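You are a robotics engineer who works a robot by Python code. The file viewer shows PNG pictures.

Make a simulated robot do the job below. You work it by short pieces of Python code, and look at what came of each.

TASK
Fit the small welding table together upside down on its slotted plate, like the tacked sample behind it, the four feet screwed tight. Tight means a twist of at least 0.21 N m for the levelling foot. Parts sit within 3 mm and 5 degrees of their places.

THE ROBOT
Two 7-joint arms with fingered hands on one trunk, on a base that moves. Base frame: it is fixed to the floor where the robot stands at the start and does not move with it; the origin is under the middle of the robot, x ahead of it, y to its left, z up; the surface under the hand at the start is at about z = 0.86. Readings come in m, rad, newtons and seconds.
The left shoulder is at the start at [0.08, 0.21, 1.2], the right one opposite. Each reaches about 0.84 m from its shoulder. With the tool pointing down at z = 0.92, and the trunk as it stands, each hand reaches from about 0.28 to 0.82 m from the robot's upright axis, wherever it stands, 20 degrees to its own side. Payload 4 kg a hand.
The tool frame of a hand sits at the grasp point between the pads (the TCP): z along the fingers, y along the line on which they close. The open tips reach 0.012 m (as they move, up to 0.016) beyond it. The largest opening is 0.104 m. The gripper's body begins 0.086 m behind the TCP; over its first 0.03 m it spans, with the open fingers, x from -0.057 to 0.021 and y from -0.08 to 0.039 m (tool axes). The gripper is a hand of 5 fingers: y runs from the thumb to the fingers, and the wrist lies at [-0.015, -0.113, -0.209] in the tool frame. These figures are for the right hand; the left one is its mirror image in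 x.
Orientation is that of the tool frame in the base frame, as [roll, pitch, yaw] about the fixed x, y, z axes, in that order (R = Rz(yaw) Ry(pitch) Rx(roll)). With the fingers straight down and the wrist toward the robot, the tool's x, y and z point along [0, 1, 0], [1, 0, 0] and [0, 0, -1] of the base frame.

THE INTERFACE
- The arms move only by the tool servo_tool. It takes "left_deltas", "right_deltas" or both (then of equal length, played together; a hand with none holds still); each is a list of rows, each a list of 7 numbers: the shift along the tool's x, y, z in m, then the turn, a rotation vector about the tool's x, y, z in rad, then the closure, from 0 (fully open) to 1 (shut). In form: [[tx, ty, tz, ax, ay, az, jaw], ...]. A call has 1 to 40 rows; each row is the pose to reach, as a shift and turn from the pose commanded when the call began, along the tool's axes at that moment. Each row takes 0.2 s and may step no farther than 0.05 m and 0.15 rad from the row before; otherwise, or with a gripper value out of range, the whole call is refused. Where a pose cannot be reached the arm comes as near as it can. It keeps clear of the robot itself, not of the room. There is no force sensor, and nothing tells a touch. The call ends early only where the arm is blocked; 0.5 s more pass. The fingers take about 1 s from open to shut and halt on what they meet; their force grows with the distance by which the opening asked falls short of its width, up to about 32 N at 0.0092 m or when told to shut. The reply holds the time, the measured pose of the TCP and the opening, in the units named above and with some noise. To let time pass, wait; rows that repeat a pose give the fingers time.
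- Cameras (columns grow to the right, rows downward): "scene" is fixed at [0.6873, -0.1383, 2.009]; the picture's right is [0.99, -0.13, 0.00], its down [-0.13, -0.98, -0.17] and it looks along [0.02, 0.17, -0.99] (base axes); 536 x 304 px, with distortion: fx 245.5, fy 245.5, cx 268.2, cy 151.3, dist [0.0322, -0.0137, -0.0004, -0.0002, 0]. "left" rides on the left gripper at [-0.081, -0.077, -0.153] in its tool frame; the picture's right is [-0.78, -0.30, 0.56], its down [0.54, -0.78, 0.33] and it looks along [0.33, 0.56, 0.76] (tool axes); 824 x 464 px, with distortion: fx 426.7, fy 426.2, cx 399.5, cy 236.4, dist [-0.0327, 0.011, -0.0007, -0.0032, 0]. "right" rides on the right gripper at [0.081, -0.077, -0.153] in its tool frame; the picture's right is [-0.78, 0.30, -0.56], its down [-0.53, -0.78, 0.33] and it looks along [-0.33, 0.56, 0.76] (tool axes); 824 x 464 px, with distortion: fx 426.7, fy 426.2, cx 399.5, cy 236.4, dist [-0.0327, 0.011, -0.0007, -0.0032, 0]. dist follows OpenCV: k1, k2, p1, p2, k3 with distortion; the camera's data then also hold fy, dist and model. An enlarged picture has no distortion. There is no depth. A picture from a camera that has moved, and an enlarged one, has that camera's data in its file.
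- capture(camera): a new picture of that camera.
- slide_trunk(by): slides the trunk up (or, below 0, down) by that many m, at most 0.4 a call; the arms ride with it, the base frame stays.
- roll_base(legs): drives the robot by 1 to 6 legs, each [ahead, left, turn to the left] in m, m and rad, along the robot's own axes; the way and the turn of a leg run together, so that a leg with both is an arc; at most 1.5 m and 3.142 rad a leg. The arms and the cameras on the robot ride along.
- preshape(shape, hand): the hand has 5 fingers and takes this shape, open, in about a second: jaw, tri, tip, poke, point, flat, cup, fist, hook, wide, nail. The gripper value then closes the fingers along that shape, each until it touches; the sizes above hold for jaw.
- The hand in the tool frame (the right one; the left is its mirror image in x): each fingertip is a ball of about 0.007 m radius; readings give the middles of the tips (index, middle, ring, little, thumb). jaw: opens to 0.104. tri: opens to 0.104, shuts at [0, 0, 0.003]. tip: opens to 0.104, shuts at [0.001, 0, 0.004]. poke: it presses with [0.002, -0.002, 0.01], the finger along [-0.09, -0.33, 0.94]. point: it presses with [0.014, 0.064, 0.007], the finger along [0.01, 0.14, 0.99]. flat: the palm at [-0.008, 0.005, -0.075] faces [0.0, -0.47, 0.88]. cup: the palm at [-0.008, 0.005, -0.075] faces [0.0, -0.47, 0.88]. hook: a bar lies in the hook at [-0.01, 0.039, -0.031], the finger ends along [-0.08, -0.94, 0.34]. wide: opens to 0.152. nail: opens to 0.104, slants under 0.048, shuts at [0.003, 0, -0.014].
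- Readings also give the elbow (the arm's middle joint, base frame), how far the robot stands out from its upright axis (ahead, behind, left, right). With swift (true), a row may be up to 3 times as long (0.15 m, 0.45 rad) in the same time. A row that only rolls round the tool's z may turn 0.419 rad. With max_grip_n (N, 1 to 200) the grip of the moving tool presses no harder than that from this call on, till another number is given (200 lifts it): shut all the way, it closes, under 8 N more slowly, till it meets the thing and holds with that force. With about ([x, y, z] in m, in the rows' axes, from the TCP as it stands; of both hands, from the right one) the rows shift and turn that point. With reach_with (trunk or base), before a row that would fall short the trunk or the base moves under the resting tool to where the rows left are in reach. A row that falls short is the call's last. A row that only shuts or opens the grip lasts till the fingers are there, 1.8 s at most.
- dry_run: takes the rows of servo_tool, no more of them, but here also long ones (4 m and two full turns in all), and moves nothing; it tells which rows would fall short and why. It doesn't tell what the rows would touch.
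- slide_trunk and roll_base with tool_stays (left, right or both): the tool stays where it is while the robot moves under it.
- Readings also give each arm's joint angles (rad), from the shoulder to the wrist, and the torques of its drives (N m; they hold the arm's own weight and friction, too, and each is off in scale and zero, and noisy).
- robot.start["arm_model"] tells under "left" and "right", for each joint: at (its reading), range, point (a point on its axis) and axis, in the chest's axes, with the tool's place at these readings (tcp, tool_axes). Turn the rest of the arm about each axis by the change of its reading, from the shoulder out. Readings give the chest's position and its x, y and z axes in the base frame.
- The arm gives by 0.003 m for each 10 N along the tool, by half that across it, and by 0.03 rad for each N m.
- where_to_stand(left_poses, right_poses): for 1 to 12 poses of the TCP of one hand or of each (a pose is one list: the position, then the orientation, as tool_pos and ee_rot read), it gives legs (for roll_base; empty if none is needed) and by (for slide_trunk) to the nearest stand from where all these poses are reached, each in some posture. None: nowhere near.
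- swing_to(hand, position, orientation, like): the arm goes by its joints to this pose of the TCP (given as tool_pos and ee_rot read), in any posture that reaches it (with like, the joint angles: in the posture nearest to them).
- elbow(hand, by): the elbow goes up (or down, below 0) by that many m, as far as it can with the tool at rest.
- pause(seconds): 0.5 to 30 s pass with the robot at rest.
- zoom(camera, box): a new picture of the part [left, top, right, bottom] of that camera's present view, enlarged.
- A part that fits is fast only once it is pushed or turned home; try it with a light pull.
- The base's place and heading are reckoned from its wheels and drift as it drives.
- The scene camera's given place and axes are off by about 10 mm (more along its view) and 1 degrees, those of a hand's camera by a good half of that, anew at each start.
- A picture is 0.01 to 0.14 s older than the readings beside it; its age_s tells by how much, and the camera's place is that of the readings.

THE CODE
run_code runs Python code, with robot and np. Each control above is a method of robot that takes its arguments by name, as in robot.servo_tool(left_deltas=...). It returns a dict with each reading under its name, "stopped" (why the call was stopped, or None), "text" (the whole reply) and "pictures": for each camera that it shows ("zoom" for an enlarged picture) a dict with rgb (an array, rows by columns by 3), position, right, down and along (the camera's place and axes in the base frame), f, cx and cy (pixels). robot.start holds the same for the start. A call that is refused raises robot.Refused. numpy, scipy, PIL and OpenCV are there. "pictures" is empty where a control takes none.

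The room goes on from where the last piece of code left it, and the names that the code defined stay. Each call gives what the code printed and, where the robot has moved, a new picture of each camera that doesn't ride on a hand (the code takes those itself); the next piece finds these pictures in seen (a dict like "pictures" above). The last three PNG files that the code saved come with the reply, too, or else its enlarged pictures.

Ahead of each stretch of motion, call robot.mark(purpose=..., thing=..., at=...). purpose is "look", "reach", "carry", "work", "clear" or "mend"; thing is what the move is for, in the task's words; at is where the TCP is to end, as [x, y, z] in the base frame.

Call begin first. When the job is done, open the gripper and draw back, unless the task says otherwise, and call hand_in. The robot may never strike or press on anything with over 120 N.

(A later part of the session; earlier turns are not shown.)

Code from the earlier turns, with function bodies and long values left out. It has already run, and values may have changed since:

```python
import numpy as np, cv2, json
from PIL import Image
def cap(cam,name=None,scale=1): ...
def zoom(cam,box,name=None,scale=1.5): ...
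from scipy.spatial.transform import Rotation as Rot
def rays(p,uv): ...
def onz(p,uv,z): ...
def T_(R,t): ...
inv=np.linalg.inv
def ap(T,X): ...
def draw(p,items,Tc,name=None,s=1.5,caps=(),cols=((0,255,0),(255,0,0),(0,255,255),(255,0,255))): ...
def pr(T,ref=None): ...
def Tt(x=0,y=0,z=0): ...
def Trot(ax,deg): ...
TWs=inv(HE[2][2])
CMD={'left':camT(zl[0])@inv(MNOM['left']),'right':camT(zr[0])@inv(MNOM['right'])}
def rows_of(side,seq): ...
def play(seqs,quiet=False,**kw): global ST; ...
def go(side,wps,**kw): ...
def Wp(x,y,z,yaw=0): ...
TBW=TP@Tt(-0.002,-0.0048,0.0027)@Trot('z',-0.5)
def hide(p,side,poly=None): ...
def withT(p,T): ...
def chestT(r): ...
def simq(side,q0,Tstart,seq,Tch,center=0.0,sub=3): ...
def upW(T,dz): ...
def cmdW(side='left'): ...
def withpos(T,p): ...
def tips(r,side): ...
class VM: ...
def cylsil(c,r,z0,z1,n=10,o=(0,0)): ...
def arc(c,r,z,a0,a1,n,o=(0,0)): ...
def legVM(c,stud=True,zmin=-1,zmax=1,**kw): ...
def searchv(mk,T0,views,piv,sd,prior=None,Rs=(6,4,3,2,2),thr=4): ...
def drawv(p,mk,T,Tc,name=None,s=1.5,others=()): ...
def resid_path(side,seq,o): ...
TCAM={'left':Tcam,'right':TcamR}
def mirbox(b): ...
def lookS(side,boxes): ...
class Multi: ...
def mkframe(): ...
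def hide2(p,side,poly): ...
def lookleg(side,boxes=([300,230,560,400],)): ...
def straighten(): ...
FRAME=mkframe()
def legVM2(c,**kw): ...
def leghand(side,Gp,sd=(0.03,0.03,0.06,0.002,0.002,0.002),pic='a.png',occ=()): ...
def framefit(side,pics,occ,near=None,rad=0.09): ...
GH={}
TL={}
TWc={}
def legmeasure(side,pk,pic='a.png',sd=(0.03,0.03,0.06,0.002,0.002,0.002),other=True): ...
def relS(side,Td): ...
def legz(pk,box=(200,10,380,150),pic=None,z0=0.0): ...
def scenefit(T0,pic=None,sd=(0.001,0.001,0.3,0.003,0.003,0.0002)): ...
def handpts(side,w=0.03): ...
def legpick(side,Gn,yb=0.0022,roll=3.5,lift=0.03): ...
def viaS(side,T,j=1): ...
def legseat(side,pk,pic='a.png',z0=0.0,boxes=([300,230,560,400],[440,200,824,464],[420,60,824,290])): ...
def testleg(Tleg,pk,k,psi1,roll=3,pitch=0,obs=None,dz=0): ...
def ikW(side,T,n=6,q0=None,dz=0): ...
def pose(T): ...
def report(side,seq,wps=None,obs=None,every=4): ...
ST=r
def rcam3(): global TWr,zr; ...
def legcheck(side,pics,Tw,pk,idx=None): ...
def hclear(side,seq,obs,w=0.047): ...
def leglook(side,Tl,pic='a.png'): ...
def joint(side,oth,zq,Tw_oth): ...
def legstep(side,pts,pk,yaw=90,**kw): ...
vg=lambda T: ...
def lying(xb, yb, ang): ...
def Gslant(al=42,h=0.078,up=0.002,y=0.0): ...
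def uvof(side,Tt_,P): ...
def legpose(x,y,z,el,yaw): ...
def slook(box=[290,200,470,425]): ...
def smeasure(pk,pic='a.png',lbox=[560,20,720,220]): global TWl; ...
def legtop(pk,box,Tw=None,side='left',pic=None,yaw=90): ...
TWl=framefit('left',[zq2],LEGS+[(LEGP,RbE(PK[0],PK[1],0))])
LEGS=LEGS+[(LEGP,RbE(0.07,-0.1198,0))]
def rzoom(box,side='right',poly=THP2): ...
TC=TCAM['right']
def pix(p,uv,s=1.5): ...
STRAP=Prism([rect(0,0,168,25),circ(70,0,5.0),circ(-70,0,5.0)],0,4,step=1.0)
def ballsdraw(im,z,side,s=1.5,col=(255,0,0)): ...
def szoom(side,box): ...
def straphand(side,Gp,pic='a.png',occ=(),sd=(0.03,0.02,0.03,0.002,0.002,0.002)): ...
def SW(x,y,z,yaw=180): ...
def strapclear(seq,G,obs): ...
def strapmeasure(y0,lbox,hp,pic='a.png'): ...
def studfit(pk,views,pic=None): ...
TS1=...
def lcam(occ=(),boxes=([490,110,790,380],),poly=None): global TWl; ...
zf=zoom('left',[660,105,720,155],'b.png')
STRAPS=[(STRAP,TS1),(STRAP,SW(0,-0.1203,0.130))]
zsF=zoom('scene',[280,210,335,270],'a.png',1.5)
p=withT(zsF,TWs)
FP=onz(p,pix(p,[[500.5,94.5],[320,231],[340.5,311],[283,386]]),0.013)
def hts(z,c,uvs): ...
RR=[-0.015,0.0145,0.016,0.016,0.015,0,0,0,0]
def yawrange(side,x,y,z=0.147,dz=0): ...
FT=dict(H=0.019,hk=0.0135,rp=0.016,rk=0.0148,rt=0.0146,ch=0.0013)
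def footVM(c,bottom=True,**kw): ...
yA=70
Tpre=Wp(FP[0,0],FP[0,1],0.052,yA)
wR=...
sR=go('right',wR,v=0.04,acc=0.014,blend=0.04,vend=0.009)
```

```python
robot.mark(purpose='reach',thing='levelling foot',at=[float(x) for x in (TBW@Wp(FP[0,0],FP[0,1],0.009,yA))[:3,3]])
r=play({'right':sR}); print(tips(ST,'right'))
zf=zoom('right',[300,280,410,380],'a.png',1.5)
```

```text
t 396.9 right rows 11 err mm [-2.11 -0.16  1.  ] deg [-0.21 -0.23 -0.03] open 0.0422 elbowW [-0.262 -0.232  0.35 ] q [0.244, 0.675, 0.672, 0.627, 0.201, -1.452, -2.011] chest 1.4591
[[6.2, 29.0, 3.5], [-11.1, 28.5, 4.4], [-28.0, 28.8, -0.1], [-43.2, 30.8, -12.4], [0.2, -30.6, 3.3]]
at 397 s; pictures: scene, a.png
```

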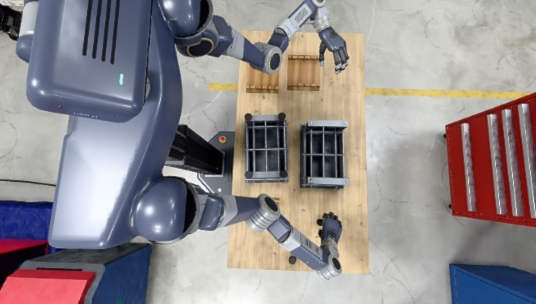

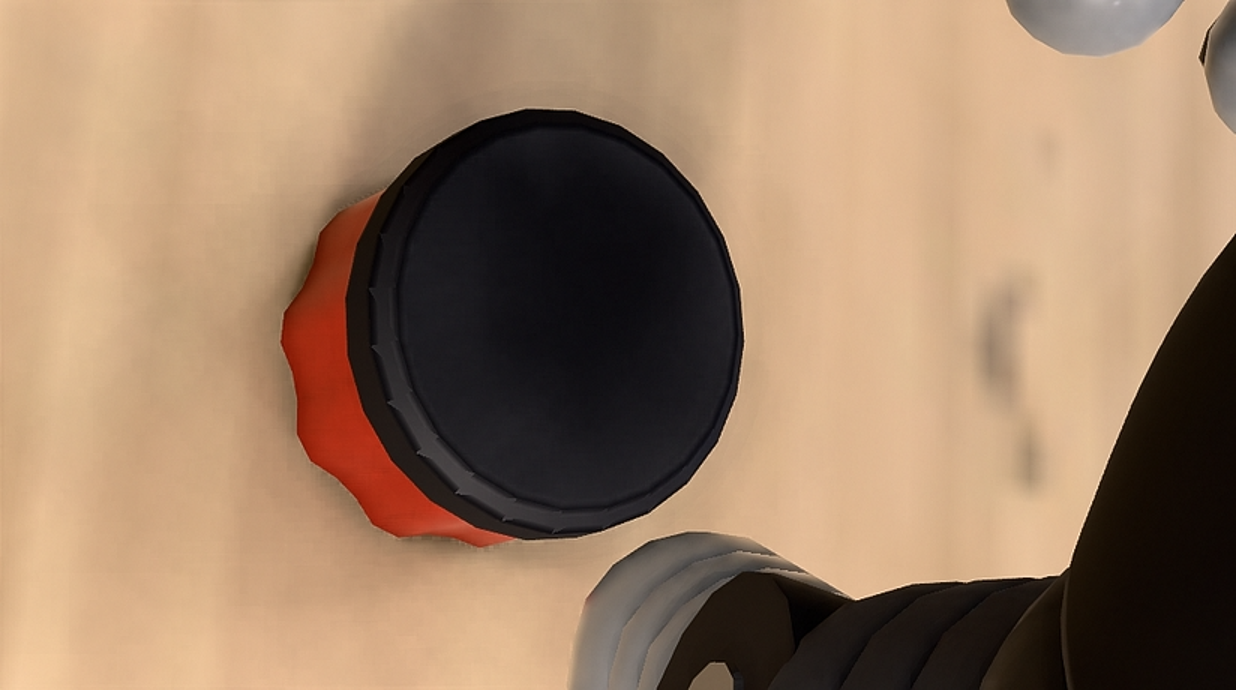

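```python
Gp=inv(cmdW('right'))@Tt(FP[0,0],FP[0,1],-0.005)
lock=np.array([1e-6,1e-6,1e-6,1,1,1])
best=[]
for kw in [dict(),dict(hk=0.014),dict(hk=0.014,ch=0.001,rt=0.0148),dict(hk=0.014,ch=0.0015,rt=0.0144),dict(hk=0.015,H=0.020,ch=0.0013),dict(hk=0.013,H=0.018,ch=0.0012,rt=0.0145)]:
    mk=lambda c,kw=kw: footVM(c,**kw)
    G,info=searchv(mk,Gp,[dict(pics=[zf],T=TC)],[0,0,0.01],(1e-5,1e-5,1e-5,0.003,0.003,0.004),prior=lock,Rs=(10,6,4,3,2))
    print(kw,pr(G),info['n'],info['inl'],info['sg'],pr(cmdW('right')@G)); best.append((G,mk))
drawv(zf,best[1][1],best[1][0],TC,'a.png',1.5);
```

```text
{} mm [ 1.63  3.27 58.66] deg [-180.   -0.  160.] 121 110 0.59 mm [  -6.52 -295.39   -6.66] deg [0. 0. 0.]
{'hk': 0.014} mm [ 1.94  2.95 58.01] deg [180.  -0. 160.] 122 118 0.4 mm [  -6.92 -295.59   -6.01] deg [-0.  0.  0.]
{'hk': 0.014, 'ch': 0.001, 'rt': 0.0148} mm [ 1.68  3.24 58.87] deg [180.  -0. 160.] 120 95 0.57 mm [  -6.58 -295.4    -6.87] deg [-0.  0. -0.]
{'hk': 0.014, 'ch': 0.0015, 'rt': 0.0144} mm [ 2.1   2.78 57.48] deg [-180.    0.  160.] 123 115 0.39 mm [  -7.13 -295.69   -5.48] deg [ 0. -0. -0.]
{'hk': 0.015, 'H': 0.02, 'ch': 0.0013} mm [ 1.95  2.93 58.97] deg [180.  -0. 160.] 126 114 0.41 mm [  -6.94 -295.6    -6.97] deg [-0.  0.  0.]
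{'hk': 0.013, 'H': 0.018, 'ch': 0.0012, 'rt': 0.0145} mm [ 1.91  2.96 57.14] deg [-180.   -0.  160.] 121 114 0.46 mm [  -6.89 -295.58   -5.14] deg [0. 0. 0.]
at 397 s; pictures: a.png
```

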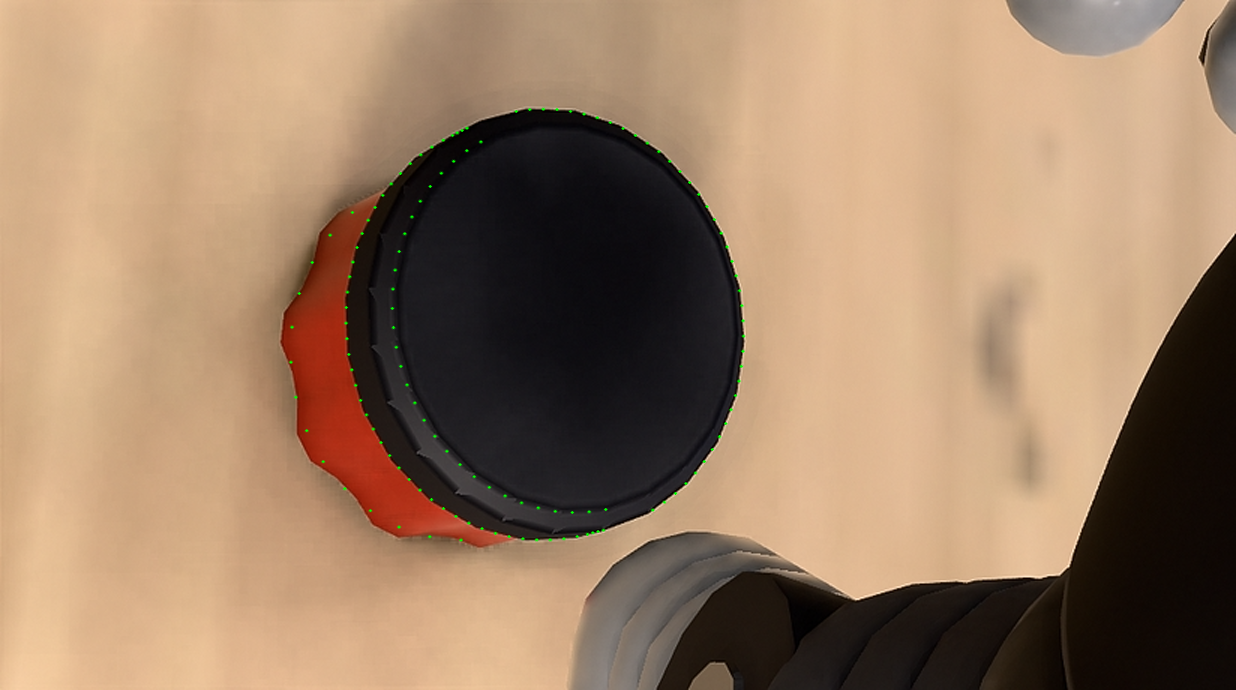

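```python
FT.update(H=0.019,hk=0.014,ch=0.0014,rt=0.0144,rp=0.01595,rk=0.0149)
def fzoom(side,box=[325,255,440,375]):
    z=zoom(side,box if side=='right' else mirbox(box)); return z
GW=np.array([0.0005,0.0023,0.012])
def footfit(side,Gp,tilt=False,pic='a.png',poly=None,box=[325,255,440,375],sd=0.003):
    z=fzoom(side,box)
    if poly is not None:
        q=poly.copy()
        if side=='left': q[:,0]=799-q[:,0]
        z=hide(z,side,q)
    t=0.03 if tilt else 1e-6
    G,info=searchv(footVM,Gp,[dict(pics=[z],T=TCAM[side])],[0,0,0.01],(t,t,1e-5,sd,sd,sd),prior=np.array([t,t,1e-6,1,1,1]),Rs=(10,6,4,3,2))
    print('foot in hand',pr(G),info['n'],info['inl'],info['sg'],info['sd'])
    if pic: Image.fromarray(ballsdraw(drawv(z,footVM,G,TCAM[side],None,1.5),z,side)).save(pic)
    return G
G=best[3][0]; d=G[:3,3]-GW; print(d)
Tg=CMD['right']@Tt(*d)
r=play({'right':go('right',[(Tg,0.58)],v=0.018,acc=0.008,vend=0.005)})
G=footfit('right',Tt(*(-d))@G,poly=np.array([[345,352],[380,346],[430,350],[440,430],[345,420]],float)); print(tips(ST,'right'))
```

```text
[0.0016 0.0005 0.0455]
t 398.7 right rows 6 err mm [-1.42 -0.69 -1.38] deg [-0.21 -0.23 -0.03] open 0.0422 elbowW [-0.25  -0.261  0.36 ] q [0.354, 0.74, 0.648, 0.328, 0.173, -1.258, -2.093] chest 1.4591
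foot in hand mm [ 0.96  1.77 11.49] deg [-180.    0.  160.] 97 85 0.4 [0.   0.   0.   0.05 0.02 0.07]
[[6.2, 29.0, 3.5], [-11.1, 28.5, 4.4], [-28.0, 28.8, -0.1], [-43.2, 30.8, -12.4], [0.2, -30.6, 3.3]]
at 399 s; pictures: scene, a.png
```

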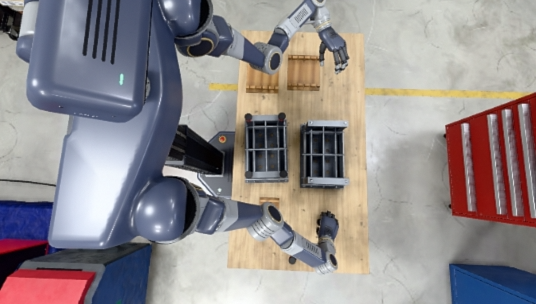

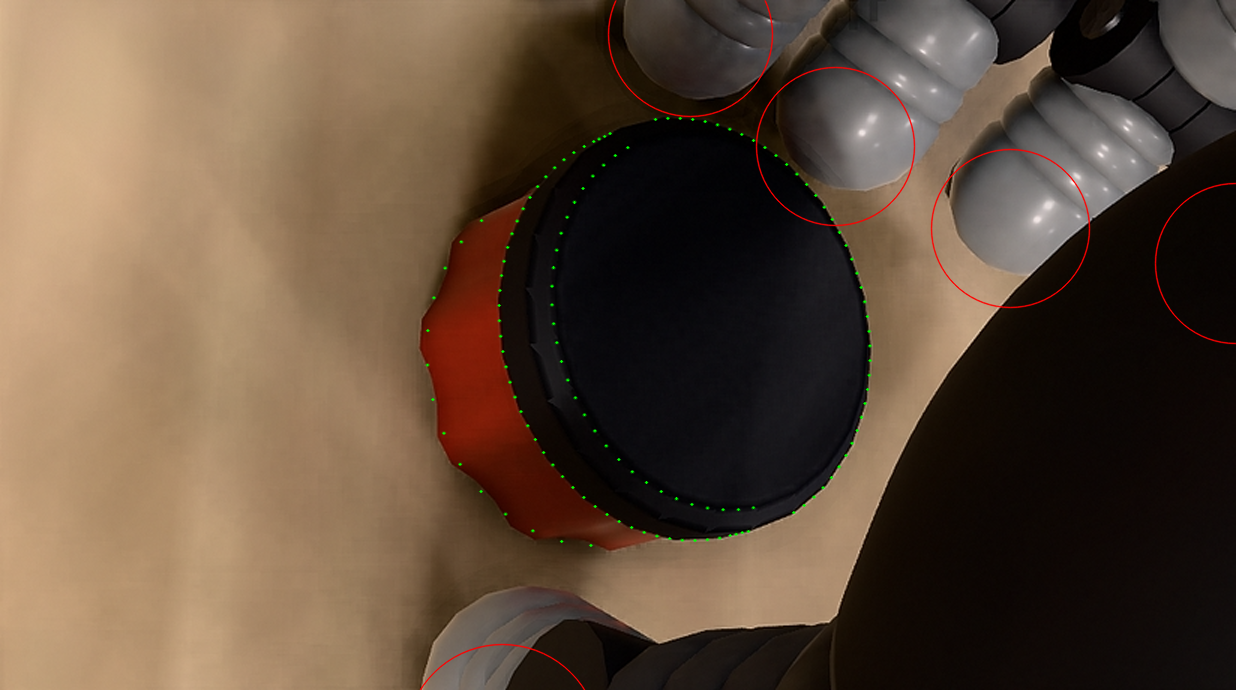

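```python
play({'right':[(CMD['right'],1)]},max_grip_n=12,quiet=True); print(tips(ST,'right'))
play({'right':go('right',[(upW(CMD['right'],0.03),1)],v=0.014,acc=0.007)},quiet=True); print(tips(ST,'right'))
FPOLY=np.array([[345,352],[362,338],[385,336],[400,346],[430,346],[432,325],[445,300],[470,280],[520,280],[520,430],[345,420]],float)
G=footfit('right',G,tilt=True,poly=FPOLY)
```

```text
[[6.1, 18.1, 4.3], [-11.0, 14.1, 3.7], [-27.9, 14.1, -0.7], [-43.3, 12.1, -11.5], [0.1, -24.7, 2.4]]
[[6.1, 18.1, 4.3], [-10.7, 15.8, 3.8], [-28.2, 11.7, 0.3], [-43.2, 14.0, -12.3], [0.3, -20.9, 3.2]]
foot in hand mm [ 0.42  0.89 11.09] deg [178.73  -0.07 160.  ] 83 79 0.33 [1.83 1.36 0.02 0.07 0.05 0.08]
at 401 s; pictures: scene, a.png
```

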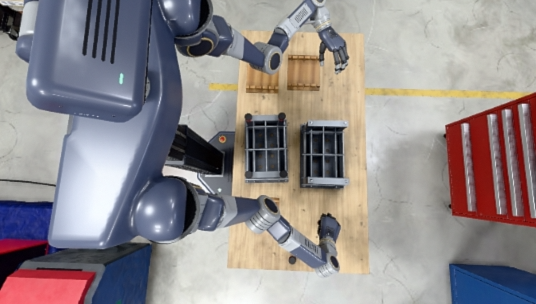

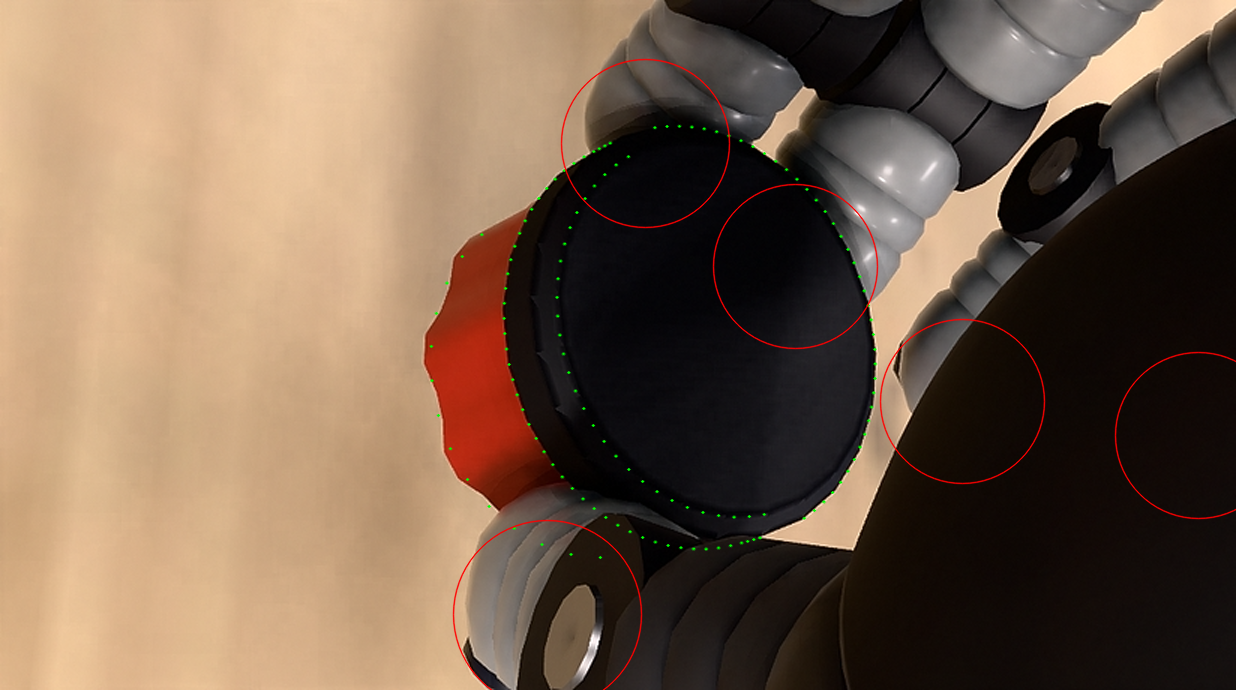

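```python
Fo=Tt(0.001,0.0012,-0.0008)@Trot('z',0.8)
def studT(pk,zb,yaw,G=(0.0004,0.0009,0.0125)):
    T=Wp(pk[0],pk[1],zb,yaw)@Tt(*(-np.array(G))); return TBW@Fo@T
PC=np.array([-0.07,-0.12]); Tch=chestT(ST)
for y0 in (80,95,110):
    wR=[(TBW@Wp(-0.03,-0.25,0.16,(yA+y0)/2),1),(studT(PC+[0.003,-0.03],0.165,y0),1),(studT(PC,0.155,y0),1)]
    sR=go('right',wR,v=0.035,acc=0.012,blend=0.04,vend=0.007)
    roll=[(studT(PC,0.145,y),1) for y in np.arange(y0,-151,-20)]
    d=robot.dry_run(right_deltas=rows_of('right',sR+roll)); print(y0,len(sR),d['text'].split('right fingertips')[0][:600])
    o=simq('right',ST['right_joint angles'],CMD['right'],sR+roll,chestT(ST),center=0.05)
    for (q,P),y in zip(o[len(sR):],np.arange(y0,-151,-20)): print('   ',y,np.round(q,2),np.round(P[3],2))
```

```text
80 12 right hand would fall short: row 23, 24 (row 23: joint 7 at its end (1 is at the shoulder); short by 0.001 m and 0.314 rad; another posture of the arm reaches the last pose; with reach_with the robot looks for a place from which the rows are in reach)

    80 [-0.16  0.32  0.32  1.42  0.55 -1.69 -1.47] [-0.36 -0.19  0.3 ]
    60 [-0.22  0.18  0.34  1.57  0.53 -1.48 -1.15] [-0.4  -0.19  0.29]
    40 [-0.29  0.06  0.31  1.69  0.41 -1.27 -0.75] [-0.43 -0.2   0.29]
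    20 [-0.37 -0.02  0.25  1.77  0.16 -1.12 -0.26] [-0.46 -0.21  0.29]
    0 [-0.43 -0.03  0.17  1.78 -0.17 -1.13  0.29] [-0.46 -0.22  0.29]
    -20 [-0.49  0.02  0.09  1.74 -0.44 -1.28  0.77] [-0.45 -0.21  0.29]
    -40 [-0.54  0.11  0.05  1.64 -0.6  -1.49  1.15] [-0.42 -0.2   0.29]
    -60 [-0.59  0.24  0.07  1.5  -0.67 -1.7   1.46] [-0.39 -0.18  0.3 ]
    -80 [-0.62  0.37  0.13  1.34 -0.69 -1.87  1.74] [-0.36 -0.15  0.31]
    -100 [-0.65  0.5   0.24  1.17 -0.7  -1.99  2.01] [-0.34 -0.13  0.32]
    -120 [-0.65  0.63  0.41  1.01 -0.71 -2.01  2.27] [-0.31 -0.1   0.34]
    -140 [-0.64  0.75  0.62  0.88 -0.76 -2.01  2.53] [-0.29 -0.08  0.36]
95 12 right hand would fall short: row 24, 25 (row 24: joint 7 at its end (1 is at the shoulder); short by 0.0 m and 0.227 rad; another posture of the arm reaches the last pose; with reach_with the robot looks for a place from which the rows are in reach)

    95 [-0.08  0.41  0.22  1.3   0.56 -1.81 -1.67] [-0.33 -0.19  0.31]
    75 [-0.12  0.28  0.26  1.46  0.57 -1.63 -1.38] [-0.37 -0.19  0.3 ]
    55 [-0.17  0.15  0.26  1.61  0.52 -1.42 -1.05] [-0.41 -0.2   0.29]
    35 [-0.25  0.04  0.23  1.72  0.36 -1.22 -0.64] [-0.44 -0.2   0.29]
    15 [-0.32 -0.03  0.16  1.78  0.08 -1.11 -0.12] [-0.46 -0.21  0.29]
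    -5 [-0.38 -0.03  0.08  1.78 -0.25 -1.15  0.42] [-0.46 -0.22  0.29]
    -25 [-0.44  0.04  0.01  1.72 -0.49 -1.33  0.88] [-0.44 -0.21  0.29]
    -45 [-0.5   0.14 -0.02  1.61 -0.62 -1.55  1.24] [-0.41 -0.2   0.29]
    -65 [-0.54  0.27  0.01  1.46 -0.66 -1.76  1.55] [-0.38 -0.18  0.3 ]
    -85 [-0.59  0.4   0.09  1.3  -0.66 -1.92  1.82] [-0.35 -0.15  0.31]
    -105 [-0.61  0.53  0.22  1.13 -0.66 -2.01  2.09] [-0.33 -0.13  0.32]
    -125 [-0.63  0.65  0.41  0.97 -0.68 -2.01  2.35] [-0.3  -0.1   0.34]
    -145 [-0.62  0.77  0.63  0.85 -0.73 -2.01  2.61] [-0.28 -0.08  0.36]
110 12 right hand would fall short: row 25 (row 25: joint 7 at its end (1 is at the shoulder); short by 0.001 m and 0.157 rad; another posture of the arm reaches the last pose; with reach_with the robot looks for a place from which the rows are in reach)

    110 [-0.02  0.49  0.1   1.17  0.57 -1.9  -1.86] [-0.31 -0.2   0.32]
    90 [-0.03  0.37  0.16  1.34  0.59 -1.76 -1.59] [-0.34 -0.2   0.31]
    70 [-0.07  0.24  0.19  1.5   0.58 -1.57 -1.29] [-0.38 -0.2   0.3 ]
    50 [-0.13  0.12  0.19  1.64  0.5  -1.37 -0.95] [-0.42 -0.2   0.29]
    30 [-0.2   0.02  0.15  1.74  0.3  -1.18 -0.52] [-0.45 -0.21  0.29]
    10 [-0.26 -0.03  0.08  1.78 -0.   -1.1   0.01] [-0.46 -0.21  0.29]
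    -10 [-0.33 -0.02 -0.01  1.77 -0.32 -1.19  0.54] [-0.46 -0.22  0.29]
    -30 [-0.39  0.06 -0.07  1.69 -0.53 -1.39  0.98] [-0.43 -0.21  0.29]
    -50 [-0.45  0.18 -0.08  1.57 -0.62 -1.61  1.33] [-0.4  -0.19  0.29]
    -70 [-0.5   0.3  -0.04  1.42 -0.64 -1.81  1.63] [-0.37 -0.17  0.3 ]
    -90 [-0.55  0.43  0.05  1.26 -0.63 -1.96  1.91] [-0.34 -0.15  0.31]
    -110 [-0.58  0.56  0.2   1.09 -0.62 -2.01  2.18] [-0.32 -0.12  0.33]
    -130 [-0.6   0.68  0.41  0.94 -0.65 -2.01  2.43] [-0.3  -0.1   0.35]
    -150 [-0.59  0.78  0.64  0.83 -0.7  -2.01  2.69] [-0.28 -0.08  0.37]
at 401 s; pictures: scene
```

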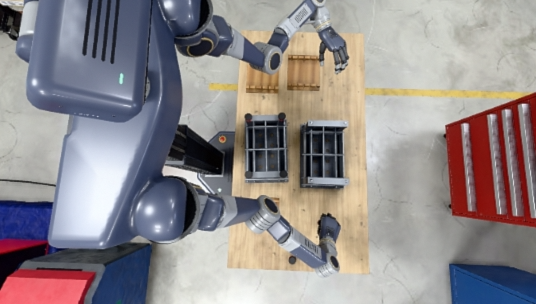

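```python
y0=100
wR=[(TBW@Wp(-0.03,-0.25,0.16,(yA+y0)/2),1),(studT(PC+[0.003,-0.03],0.165,y0),1),(studT(PC,0.155,y0),1)]
sR=go('right',wR,v=0.035,acc=0.012,blend=0.04,vend=0.007)
print([np.round(ap(inv(TBW)@T,[0,0,0.014]),3).tolist() for T,j in sR])
robot.mark(purpose='carry',thing='levelling foot',at=[float(x) for x in studT(PC,0.145,y0)[:3,3]])
r=play({'right':sR}); print(tips(ST,'right'))
GH['right']=footfit('right',G,tilt=True,poly=FPOLY); pR=cap('right','b.png',1.5); zq=zoom('left',[660,20,780,110],'c.png')
```

```text
[[-0.009, -0.296, 0.029], [-0.012, -0.289, 0.045], [-0.017, -0.279, 0.072], [-0.022, -0.267, 0.103], [-0.028, -0.253, 0.13], [-0.036, -0.231, 0.147], [-0.046, -0.201, 0.154], [-0.056, -0.173, 0.159], [-0.063, -0.15, 0.161], [-0.065, -0.134, 0.157], [-0.066, -0.124, 0.154], [-0.067, -0.121, 0.153]]
t 404.2 right rows 12 err mm [-1.74  1.02  0.3 ] deg [-0.03 -0.29  0.39] open 0.0205 elbowW [-0.319 -0.152  0.319] q [-0.328, 0.482, 0.593, 1.299, 0.365, -1.918, -1.836] chest 1.4596
[[6.1, 18.1, 4.3], [-10.7, 15.8, 3.8], [-28.2, 11.7, 0.3], [-43.2, 14.0, -12.3], [0.3, -20.9, 3.2]]
foot in hand mm [-0.25  1.83 12.52] deg [178.34   1.6  159.96] 101 89 0.52 [2.85 2.33 0.04 0.12 0.08 0.15]
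at 404 s; pictures: scene, a.png, b.png, c.png
```

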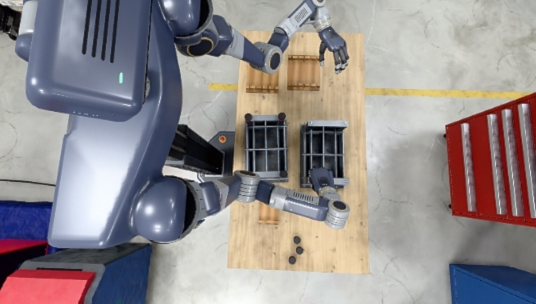

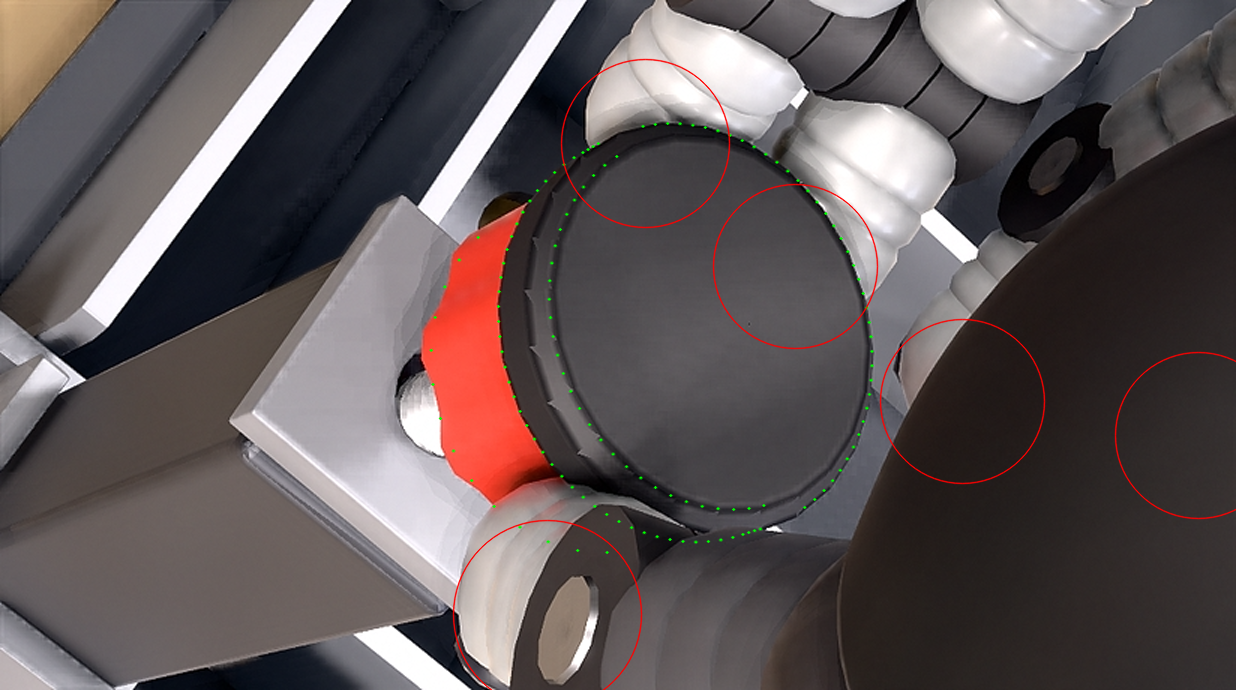

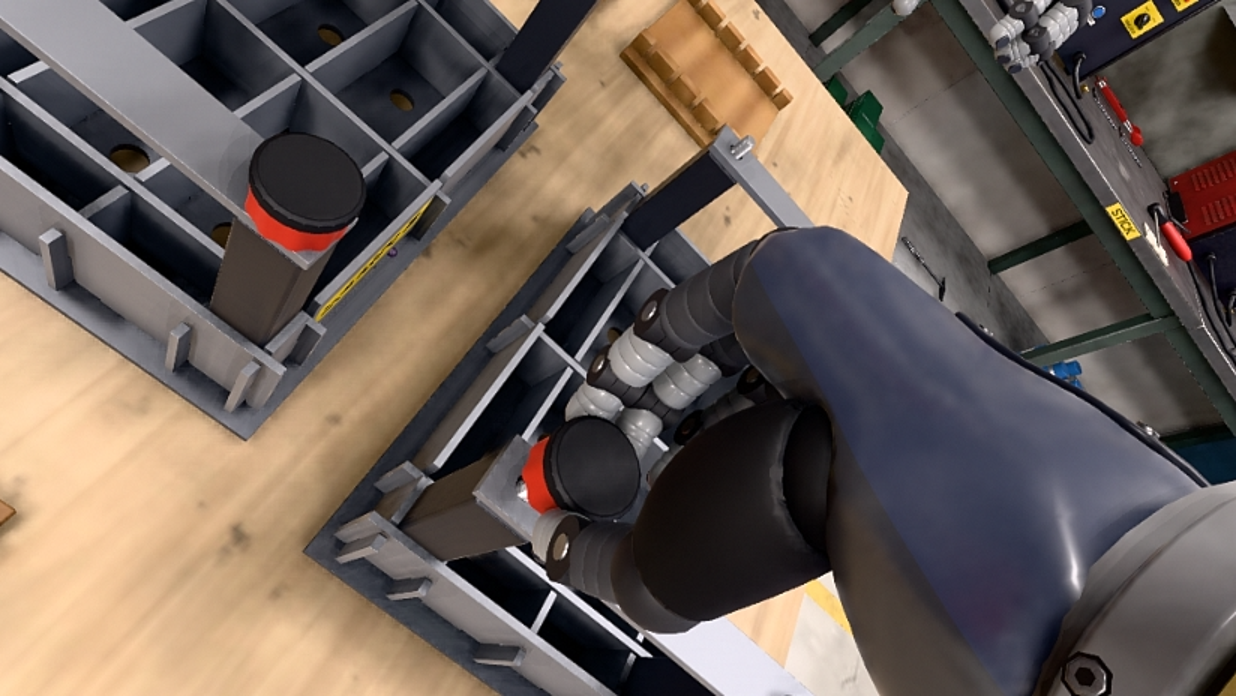

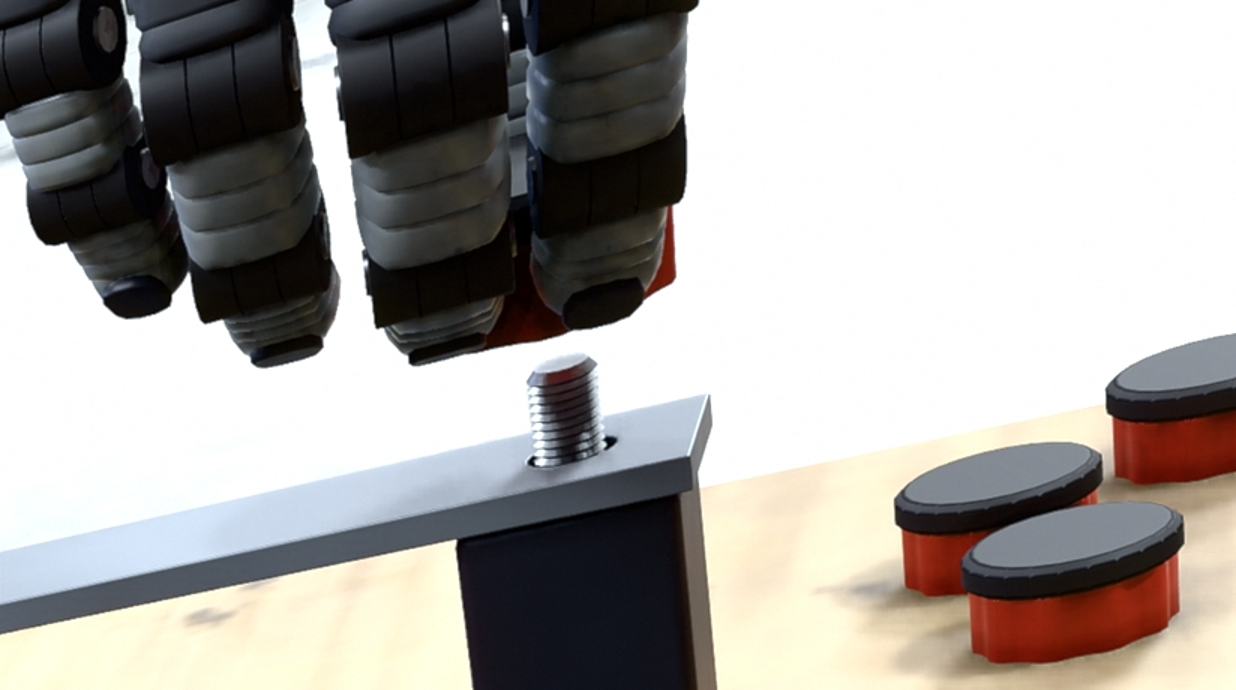

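```python
RPOLY=np.array([(345,352),(362,338),(372,300),(372,262),(395,230),(430,195),(490,160),(530,148),(824,0),(824,464),(580,464),(552,385),(465,412),(440,425),(410,412),(362,388)],float)
def rframe(pk,occ=(),boxes=([170,110,480,420],[300,250,600,464])):
    zs=[hide(zoom('right',b),'right',RPOLY) for b in boxes]
    TWc['right']=framefit('right',zs,LEGS+STRAPS+list(occ),np.array(pk),0.2); return zs
zs=rframe(PC); Tw=TWc['right']; draw(zs[0],[(FRAME,np.eye(4))]+LEGS+STRAPS,Tw,'a.png',1.5)
Tf=Tw@inv(TC)@GH['right']; print('own',pr(Tf),'own(prev G)',pr(Tw@inv(TC)@G))
HP=np.array([[640,0],[745,0],[745,70],[640,75]],float); lcam(poly=HP)
z1=hide(zoom('right',[265,275,385,385]),'right',np.array([[349,290],[460,250],[460,430],[352,400],[352,345]],float))
zq=hide(zoom('left',[680,45,770,150]),'left',np.array([[640,0],[745,0],[745,66],[640,72]],float))
oc=[(FRAME,np.eye(4))]+STRAPS
TLc=studfit(PC,[dict(pics=[zq],T=TWl,occ=oc),dict(pics=[z1],T=Tw,occ=oc)])
a=drawv(zq,legVM2,TLc,TWl,None,1.0,others=STRAPS); b=drawv(z1,legVM2,TLc,Tw,None,1.0,others=STRAPS); Image.fromarray(np.hstack([a,b])).save('b.png')
zq=zoom('left',[690,25,750,85])
ms=[(footVM((inv(T)@TWl)[:3,3]),T) for T in (Tf,Tw@inv(TC)@G)]
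draw(zq,ms,TWl,'c.png',1.5);
```

```text
frame mm [-0.52  2.78  0.3 ] deg [0.11 0.42 0.84] 2188 1867 0.32 [0.33 0.34 0.11 0.03 0.03 0.05]
own mm [ -67.69 -118.4   154.25] deg [-2.   -2.2  29.58] own(prev G) mm [ -68.22 -119.43  155.66] deg [-1.61 -0.53 29.52]
frame mm [ 0.01  3.26 -0.28] deg [ 0.34 -0.11  0.58] 3461 3067 0.38 [0.13 0.18 0.07 0.01 0.04 0.03]
leg mm [ -69.85 -120.49    0.26] deg [ 0.01  0.35 90.88] 211 178 0.16 stud top [ -69.83 -119.58  147.25]
at 404 s; pictures: a.png, b.png, c.png
```

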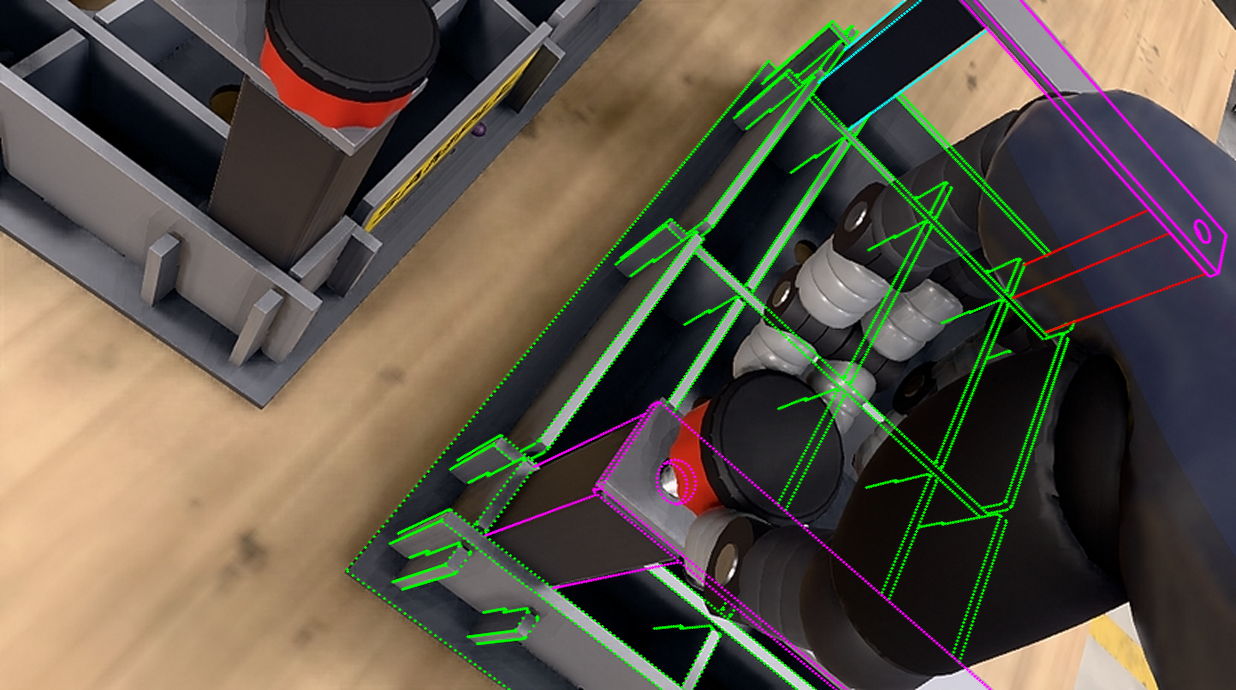

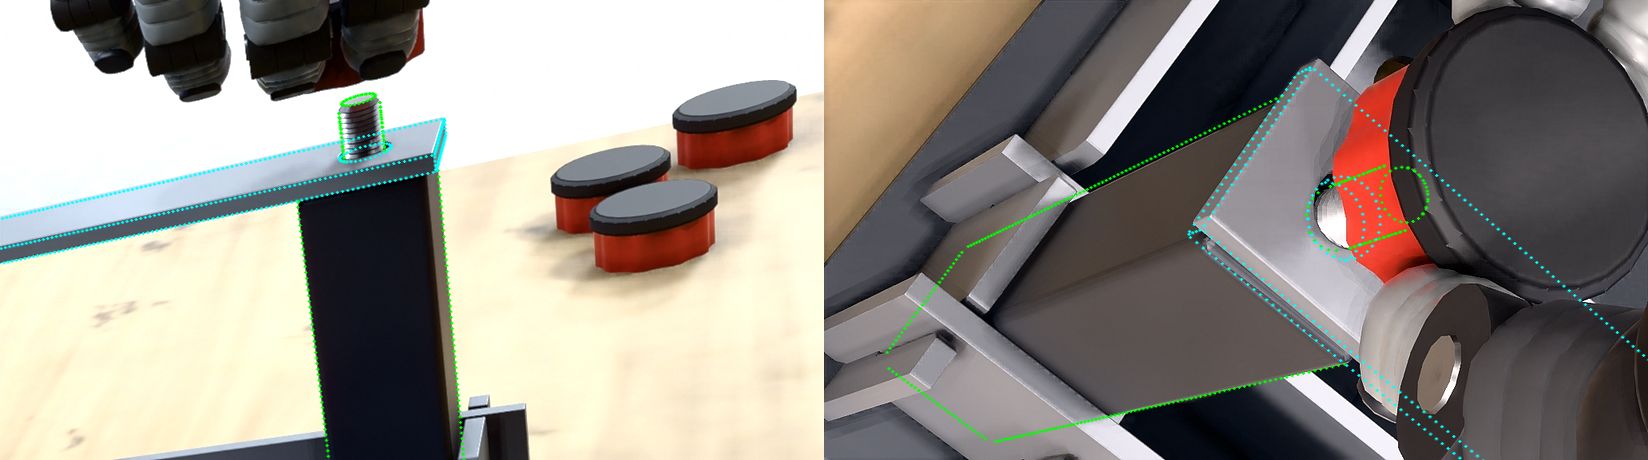

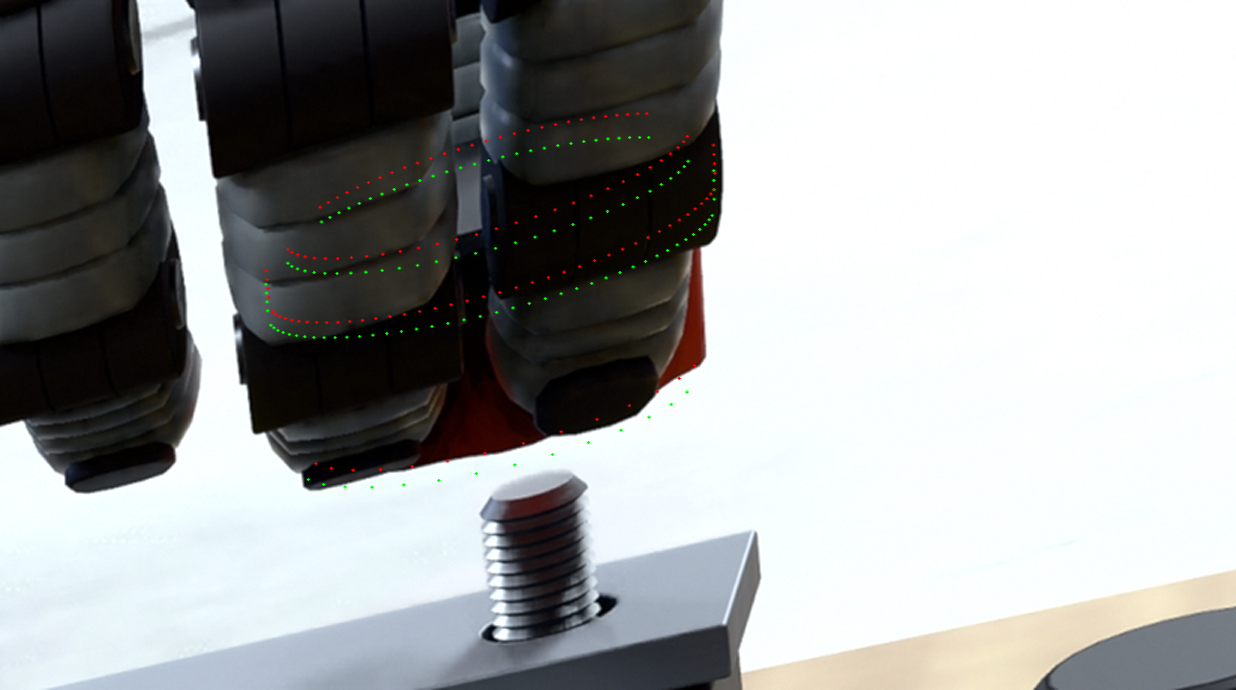

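```python
GH['right']=G
def level(T,f=1.0):
    z=T[:3,2]; rv=np.cross(z,[0,0,1]); return T_(Rot.from_rotvec(f*rv).as_matrix()@T[:3,:3],T[:3,3])
def footmeasure(pk,lbox,hp,pic='a.png'):
    zs=rframe(pk); Tw=TWc['right']; lcam(poly=hp)
    T=Tw@inv(TC)@GH['right']; TL['right']=T; print('foot',pr(T))
    z1=fzoom('right'); zq=zoom('left',lbox)
    a=drawv(z1,footVM,T,Tw,None,1.0); b=drawv(zq,footVM,T,TWl,None,1.0)
    Image.fromarray(np.hstack([a,b])).save(pic); return T
TL['right']=Tw@inv(TC)@G
SC=np.array([-0.06985,-0.1197])
Td=withpos(level(TL['right'],0.7),[SC[0],SC[1],0.149])
r=play({'right':go('right',[(relS('right',Td),1)],v=0.004,w=0.03,acc=0.003)})
HP=np.array([[640,0],[745,0],[745,78],[640,83]],float)
T=footmeasure(PC,[690,25,750,85],HP)
```

```text
t 405.9 right rows 3 err mm [-0.84  0.6   0.63] deg [ 0.04 -0.44 -0.08] open 0.0201 elbowW [-0.316 -0.155  0.318] q [-0.311, 0.482, 0.595, 1.264, 0.37, -1.915, -1.862] chest 1.4596
frame mm [-0.2   2.44 -0.91] deg [0.09 0.45 0.89] 2070 1716 0.38 [0.4  0.37 0.14 0.03 0.03 0.06]
frame mm [ 0.13  3.25 -0.39] deg [ 0.34 -0.1   0.58] 3417 3021 0.38 [0.13 0.18 0.08 0.01 0.04 0.03]
foot mm [ -69.91 -121.35  148.1 ] deg [-0.46 -0.33 30.  ]
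at 406 s; pictures: scene, a.png
```

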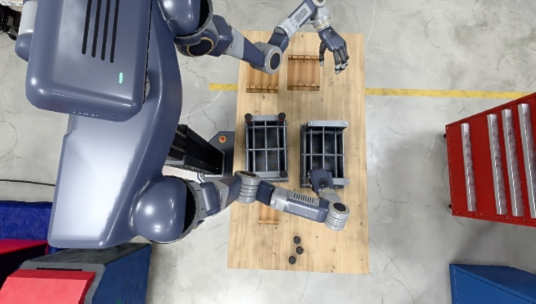

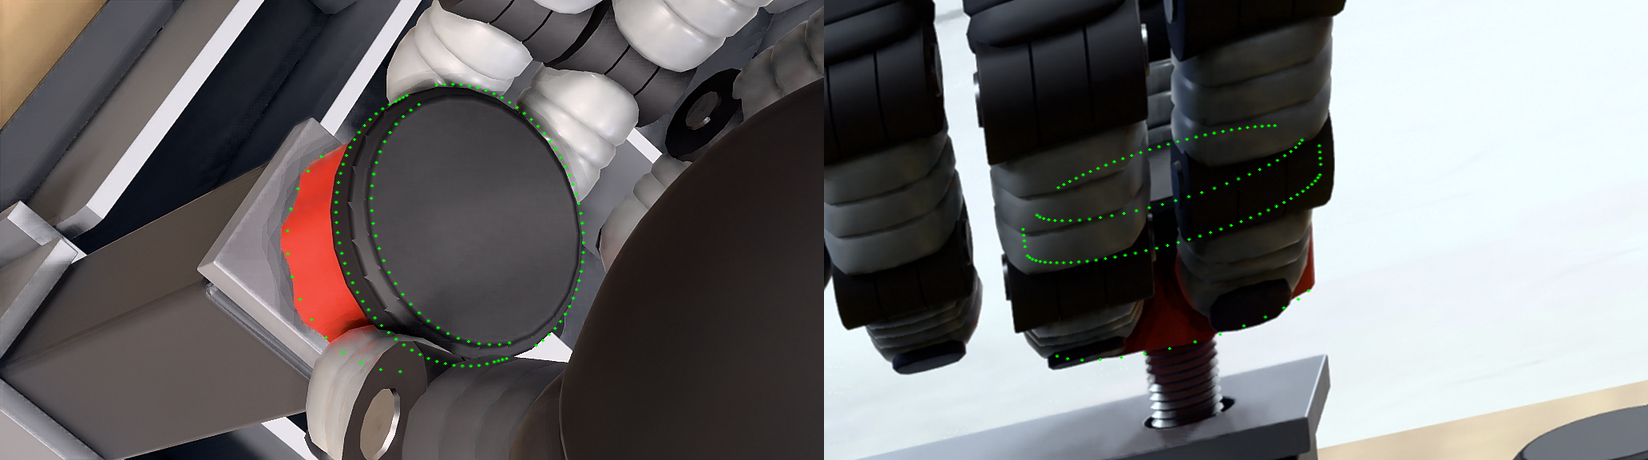

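```python
def footxy(side,Gp,tilt=1e-6,zs=1e-6):
    z=hide(fzoom(side),side,FPOLY if side=='right' else np.c_[799-FPOLY[:,0],FPOLY[:,1]])
    G,info=searchv(footVM,Gp,[dict(pics=[z],T=TCAM[side])],[0,0,0.01],(tilt,tilt,1e-6,0.0015,0.0015,min(zs,0.002)),prior=np.array([tilt,tilt,1e-6,1,1,zs]),Rs=(8,5,3,2))
    print('foot in hand',pr(G),info['n'],info['inl'],info['sg']); return G
GH['right']=footxy('right',GH['right']); TL['right']=TWc['right']@inv(TC)@GH['right']; print(pr(TL['right']))
Tl0=level(TL['right'],0.5)
s=[(relS('right',withpos(Tl0,[SC[0],SC[1],z])),1) for z in (0.1483,0.147,0.1455,0.144)]
r=play({'right':s})
def footmeasure(pk,lbox,hp,pic='a.png',**kw):
    zs=rframe(pk); Tw=TWc['right']; lcam(poly=hp); GH['right']=footxy('right',GH['right'],**kw)
    T=Tw@inv(TC)@GH['right']; TL['right']=T; print('foot',pr(T))
    z1=fzoom('right'); zq=zoom('left',lbox)
    a=drawv(z1,footVM,T,Tw,None,1.0); b=drawv(zq,footVM,T,TWl,None,1.0)
    Image.fromarray(np.hstack([a,b])).save(pic); return T
T=footmeasure(PC,[690,25,750,85],HP)
```

```text
foot in hand mm [ 0.56  0.46 11.08] deg [178.73  -0.07 160.  ] 98 71 0.97
mm [ -69.97 -121.81  148.11] deg [-0.46 -0.33 30.  ]
t 406.9 right rows 4 err mm [-0.58 -0.22  0.5 ] deg [ 0.03 -0.05  0.05] open 0.0201 elbowW [-0.316 -0.155  0.318] q [-0.312, 0.485, 0.592, 1.246, 0.367, -1.908, -1.857] chest 1.4596
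frame mm [-1.29  2.75 -2.3 ] deg [0.07 0.49 0.88] 2069 1707 0.37 [0.38 0.35 0.13 0.03 0.03 0.06]
frame mm [ 0.03  3.27 -0.4 ] deg [ 0.34 -0.1   0.58] 3433 3045 0.38 [0.13 0.18 0.08 0.01 0.04 0.03]
foot in hand mm [ 0.79  0.25 11.08] deg [178.73  -0.07 160.  ] 104 66 1.0
foot mm [ -69.79 -119.86  145.87] deg [-0.3   0.2  29.96]
at 407 s; pictures: scene, a.png
```

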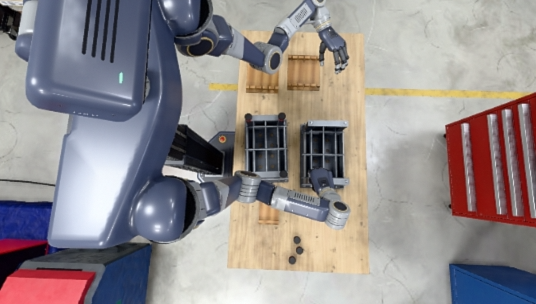

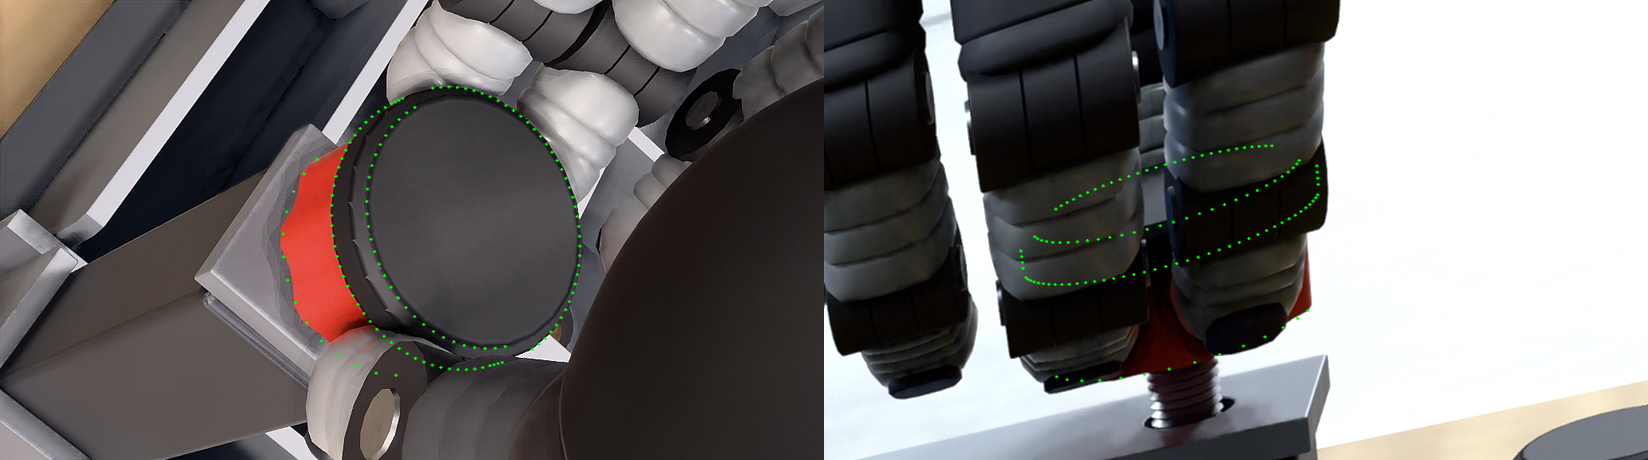

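```python
GH['right']=withpos(G,[0.0008,0.0011,0.0112])
C0=cmdW('right')
s=[(TBW@Tt(0,-0.0004,-0.0017)@C0,1),(TBW@Tt(0,-0.0005,-0.0035)@C0,1)]
r=play({'right':s}); print(ST['right_joint torques'],tips(ST,'right'))
def footmeasure(pk,lbox,hp,pic='a.png',refit=False,**kw):
    zs=rframe(pk); Tw=TWc['right']; lcam(poly=hp)
    if refit: GH['right']=footxy('right',GH['right'],**kw)
    T=Tw@inv(TC)@GH['right']; TL['right']=T; print('foot',pr(T))
    z1=fzoom('right'); zq=zoom('left',lbox)
    a=drawv(z1,footVM,T,Tw,None,1.0); b=drawv(zq,footVM,T,TWl,None,1.0)
    Image.fromarray(np.hstack([a,b])).save(pic); return T
T=footmeasure(PC,[690,25,750,85],HP)
```

```text
t 407.7 right rows 2 err mm [-1.75 -0.22 -0.82] deg [ 0.03 -0.11 -0.07] open 0.0201 elbowW [-0.319 -0.155  0.317] q [-0.307, 0.485, 0.592, 1.232, 0.365, -1.897, -1.864] chest 1.4596
[2.86, 9.91, -0.31, 5.88, 0.99, -0.38, -0.06] [[6.2, 17.3, 3.6], [-10.7, 15.8, 3.8], [-28.2, 11.7, 0.3], [-43.2, 14.0, -12.3], [0.6, -22.2, 2.8]]
frame mm [-0.55  1.85 -0.35] deg [0.17 0.44 0.9 ] 2007 1635 0.38 [0.39 0.36 0.13 0.03 0.03 0.07]
frame mm [ 0.06  3.27 -0.4 ] deg [ 0.34 -0.1   0.58] 3420 3027 0.38 [0.13 0.18 0.08 0.01 0.04 0.03]
foot mm [ -69.99 -119.19  141.34] deg [-0.26  0.25 30.  ]
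at 408 s; pictures: scene, a.png
```

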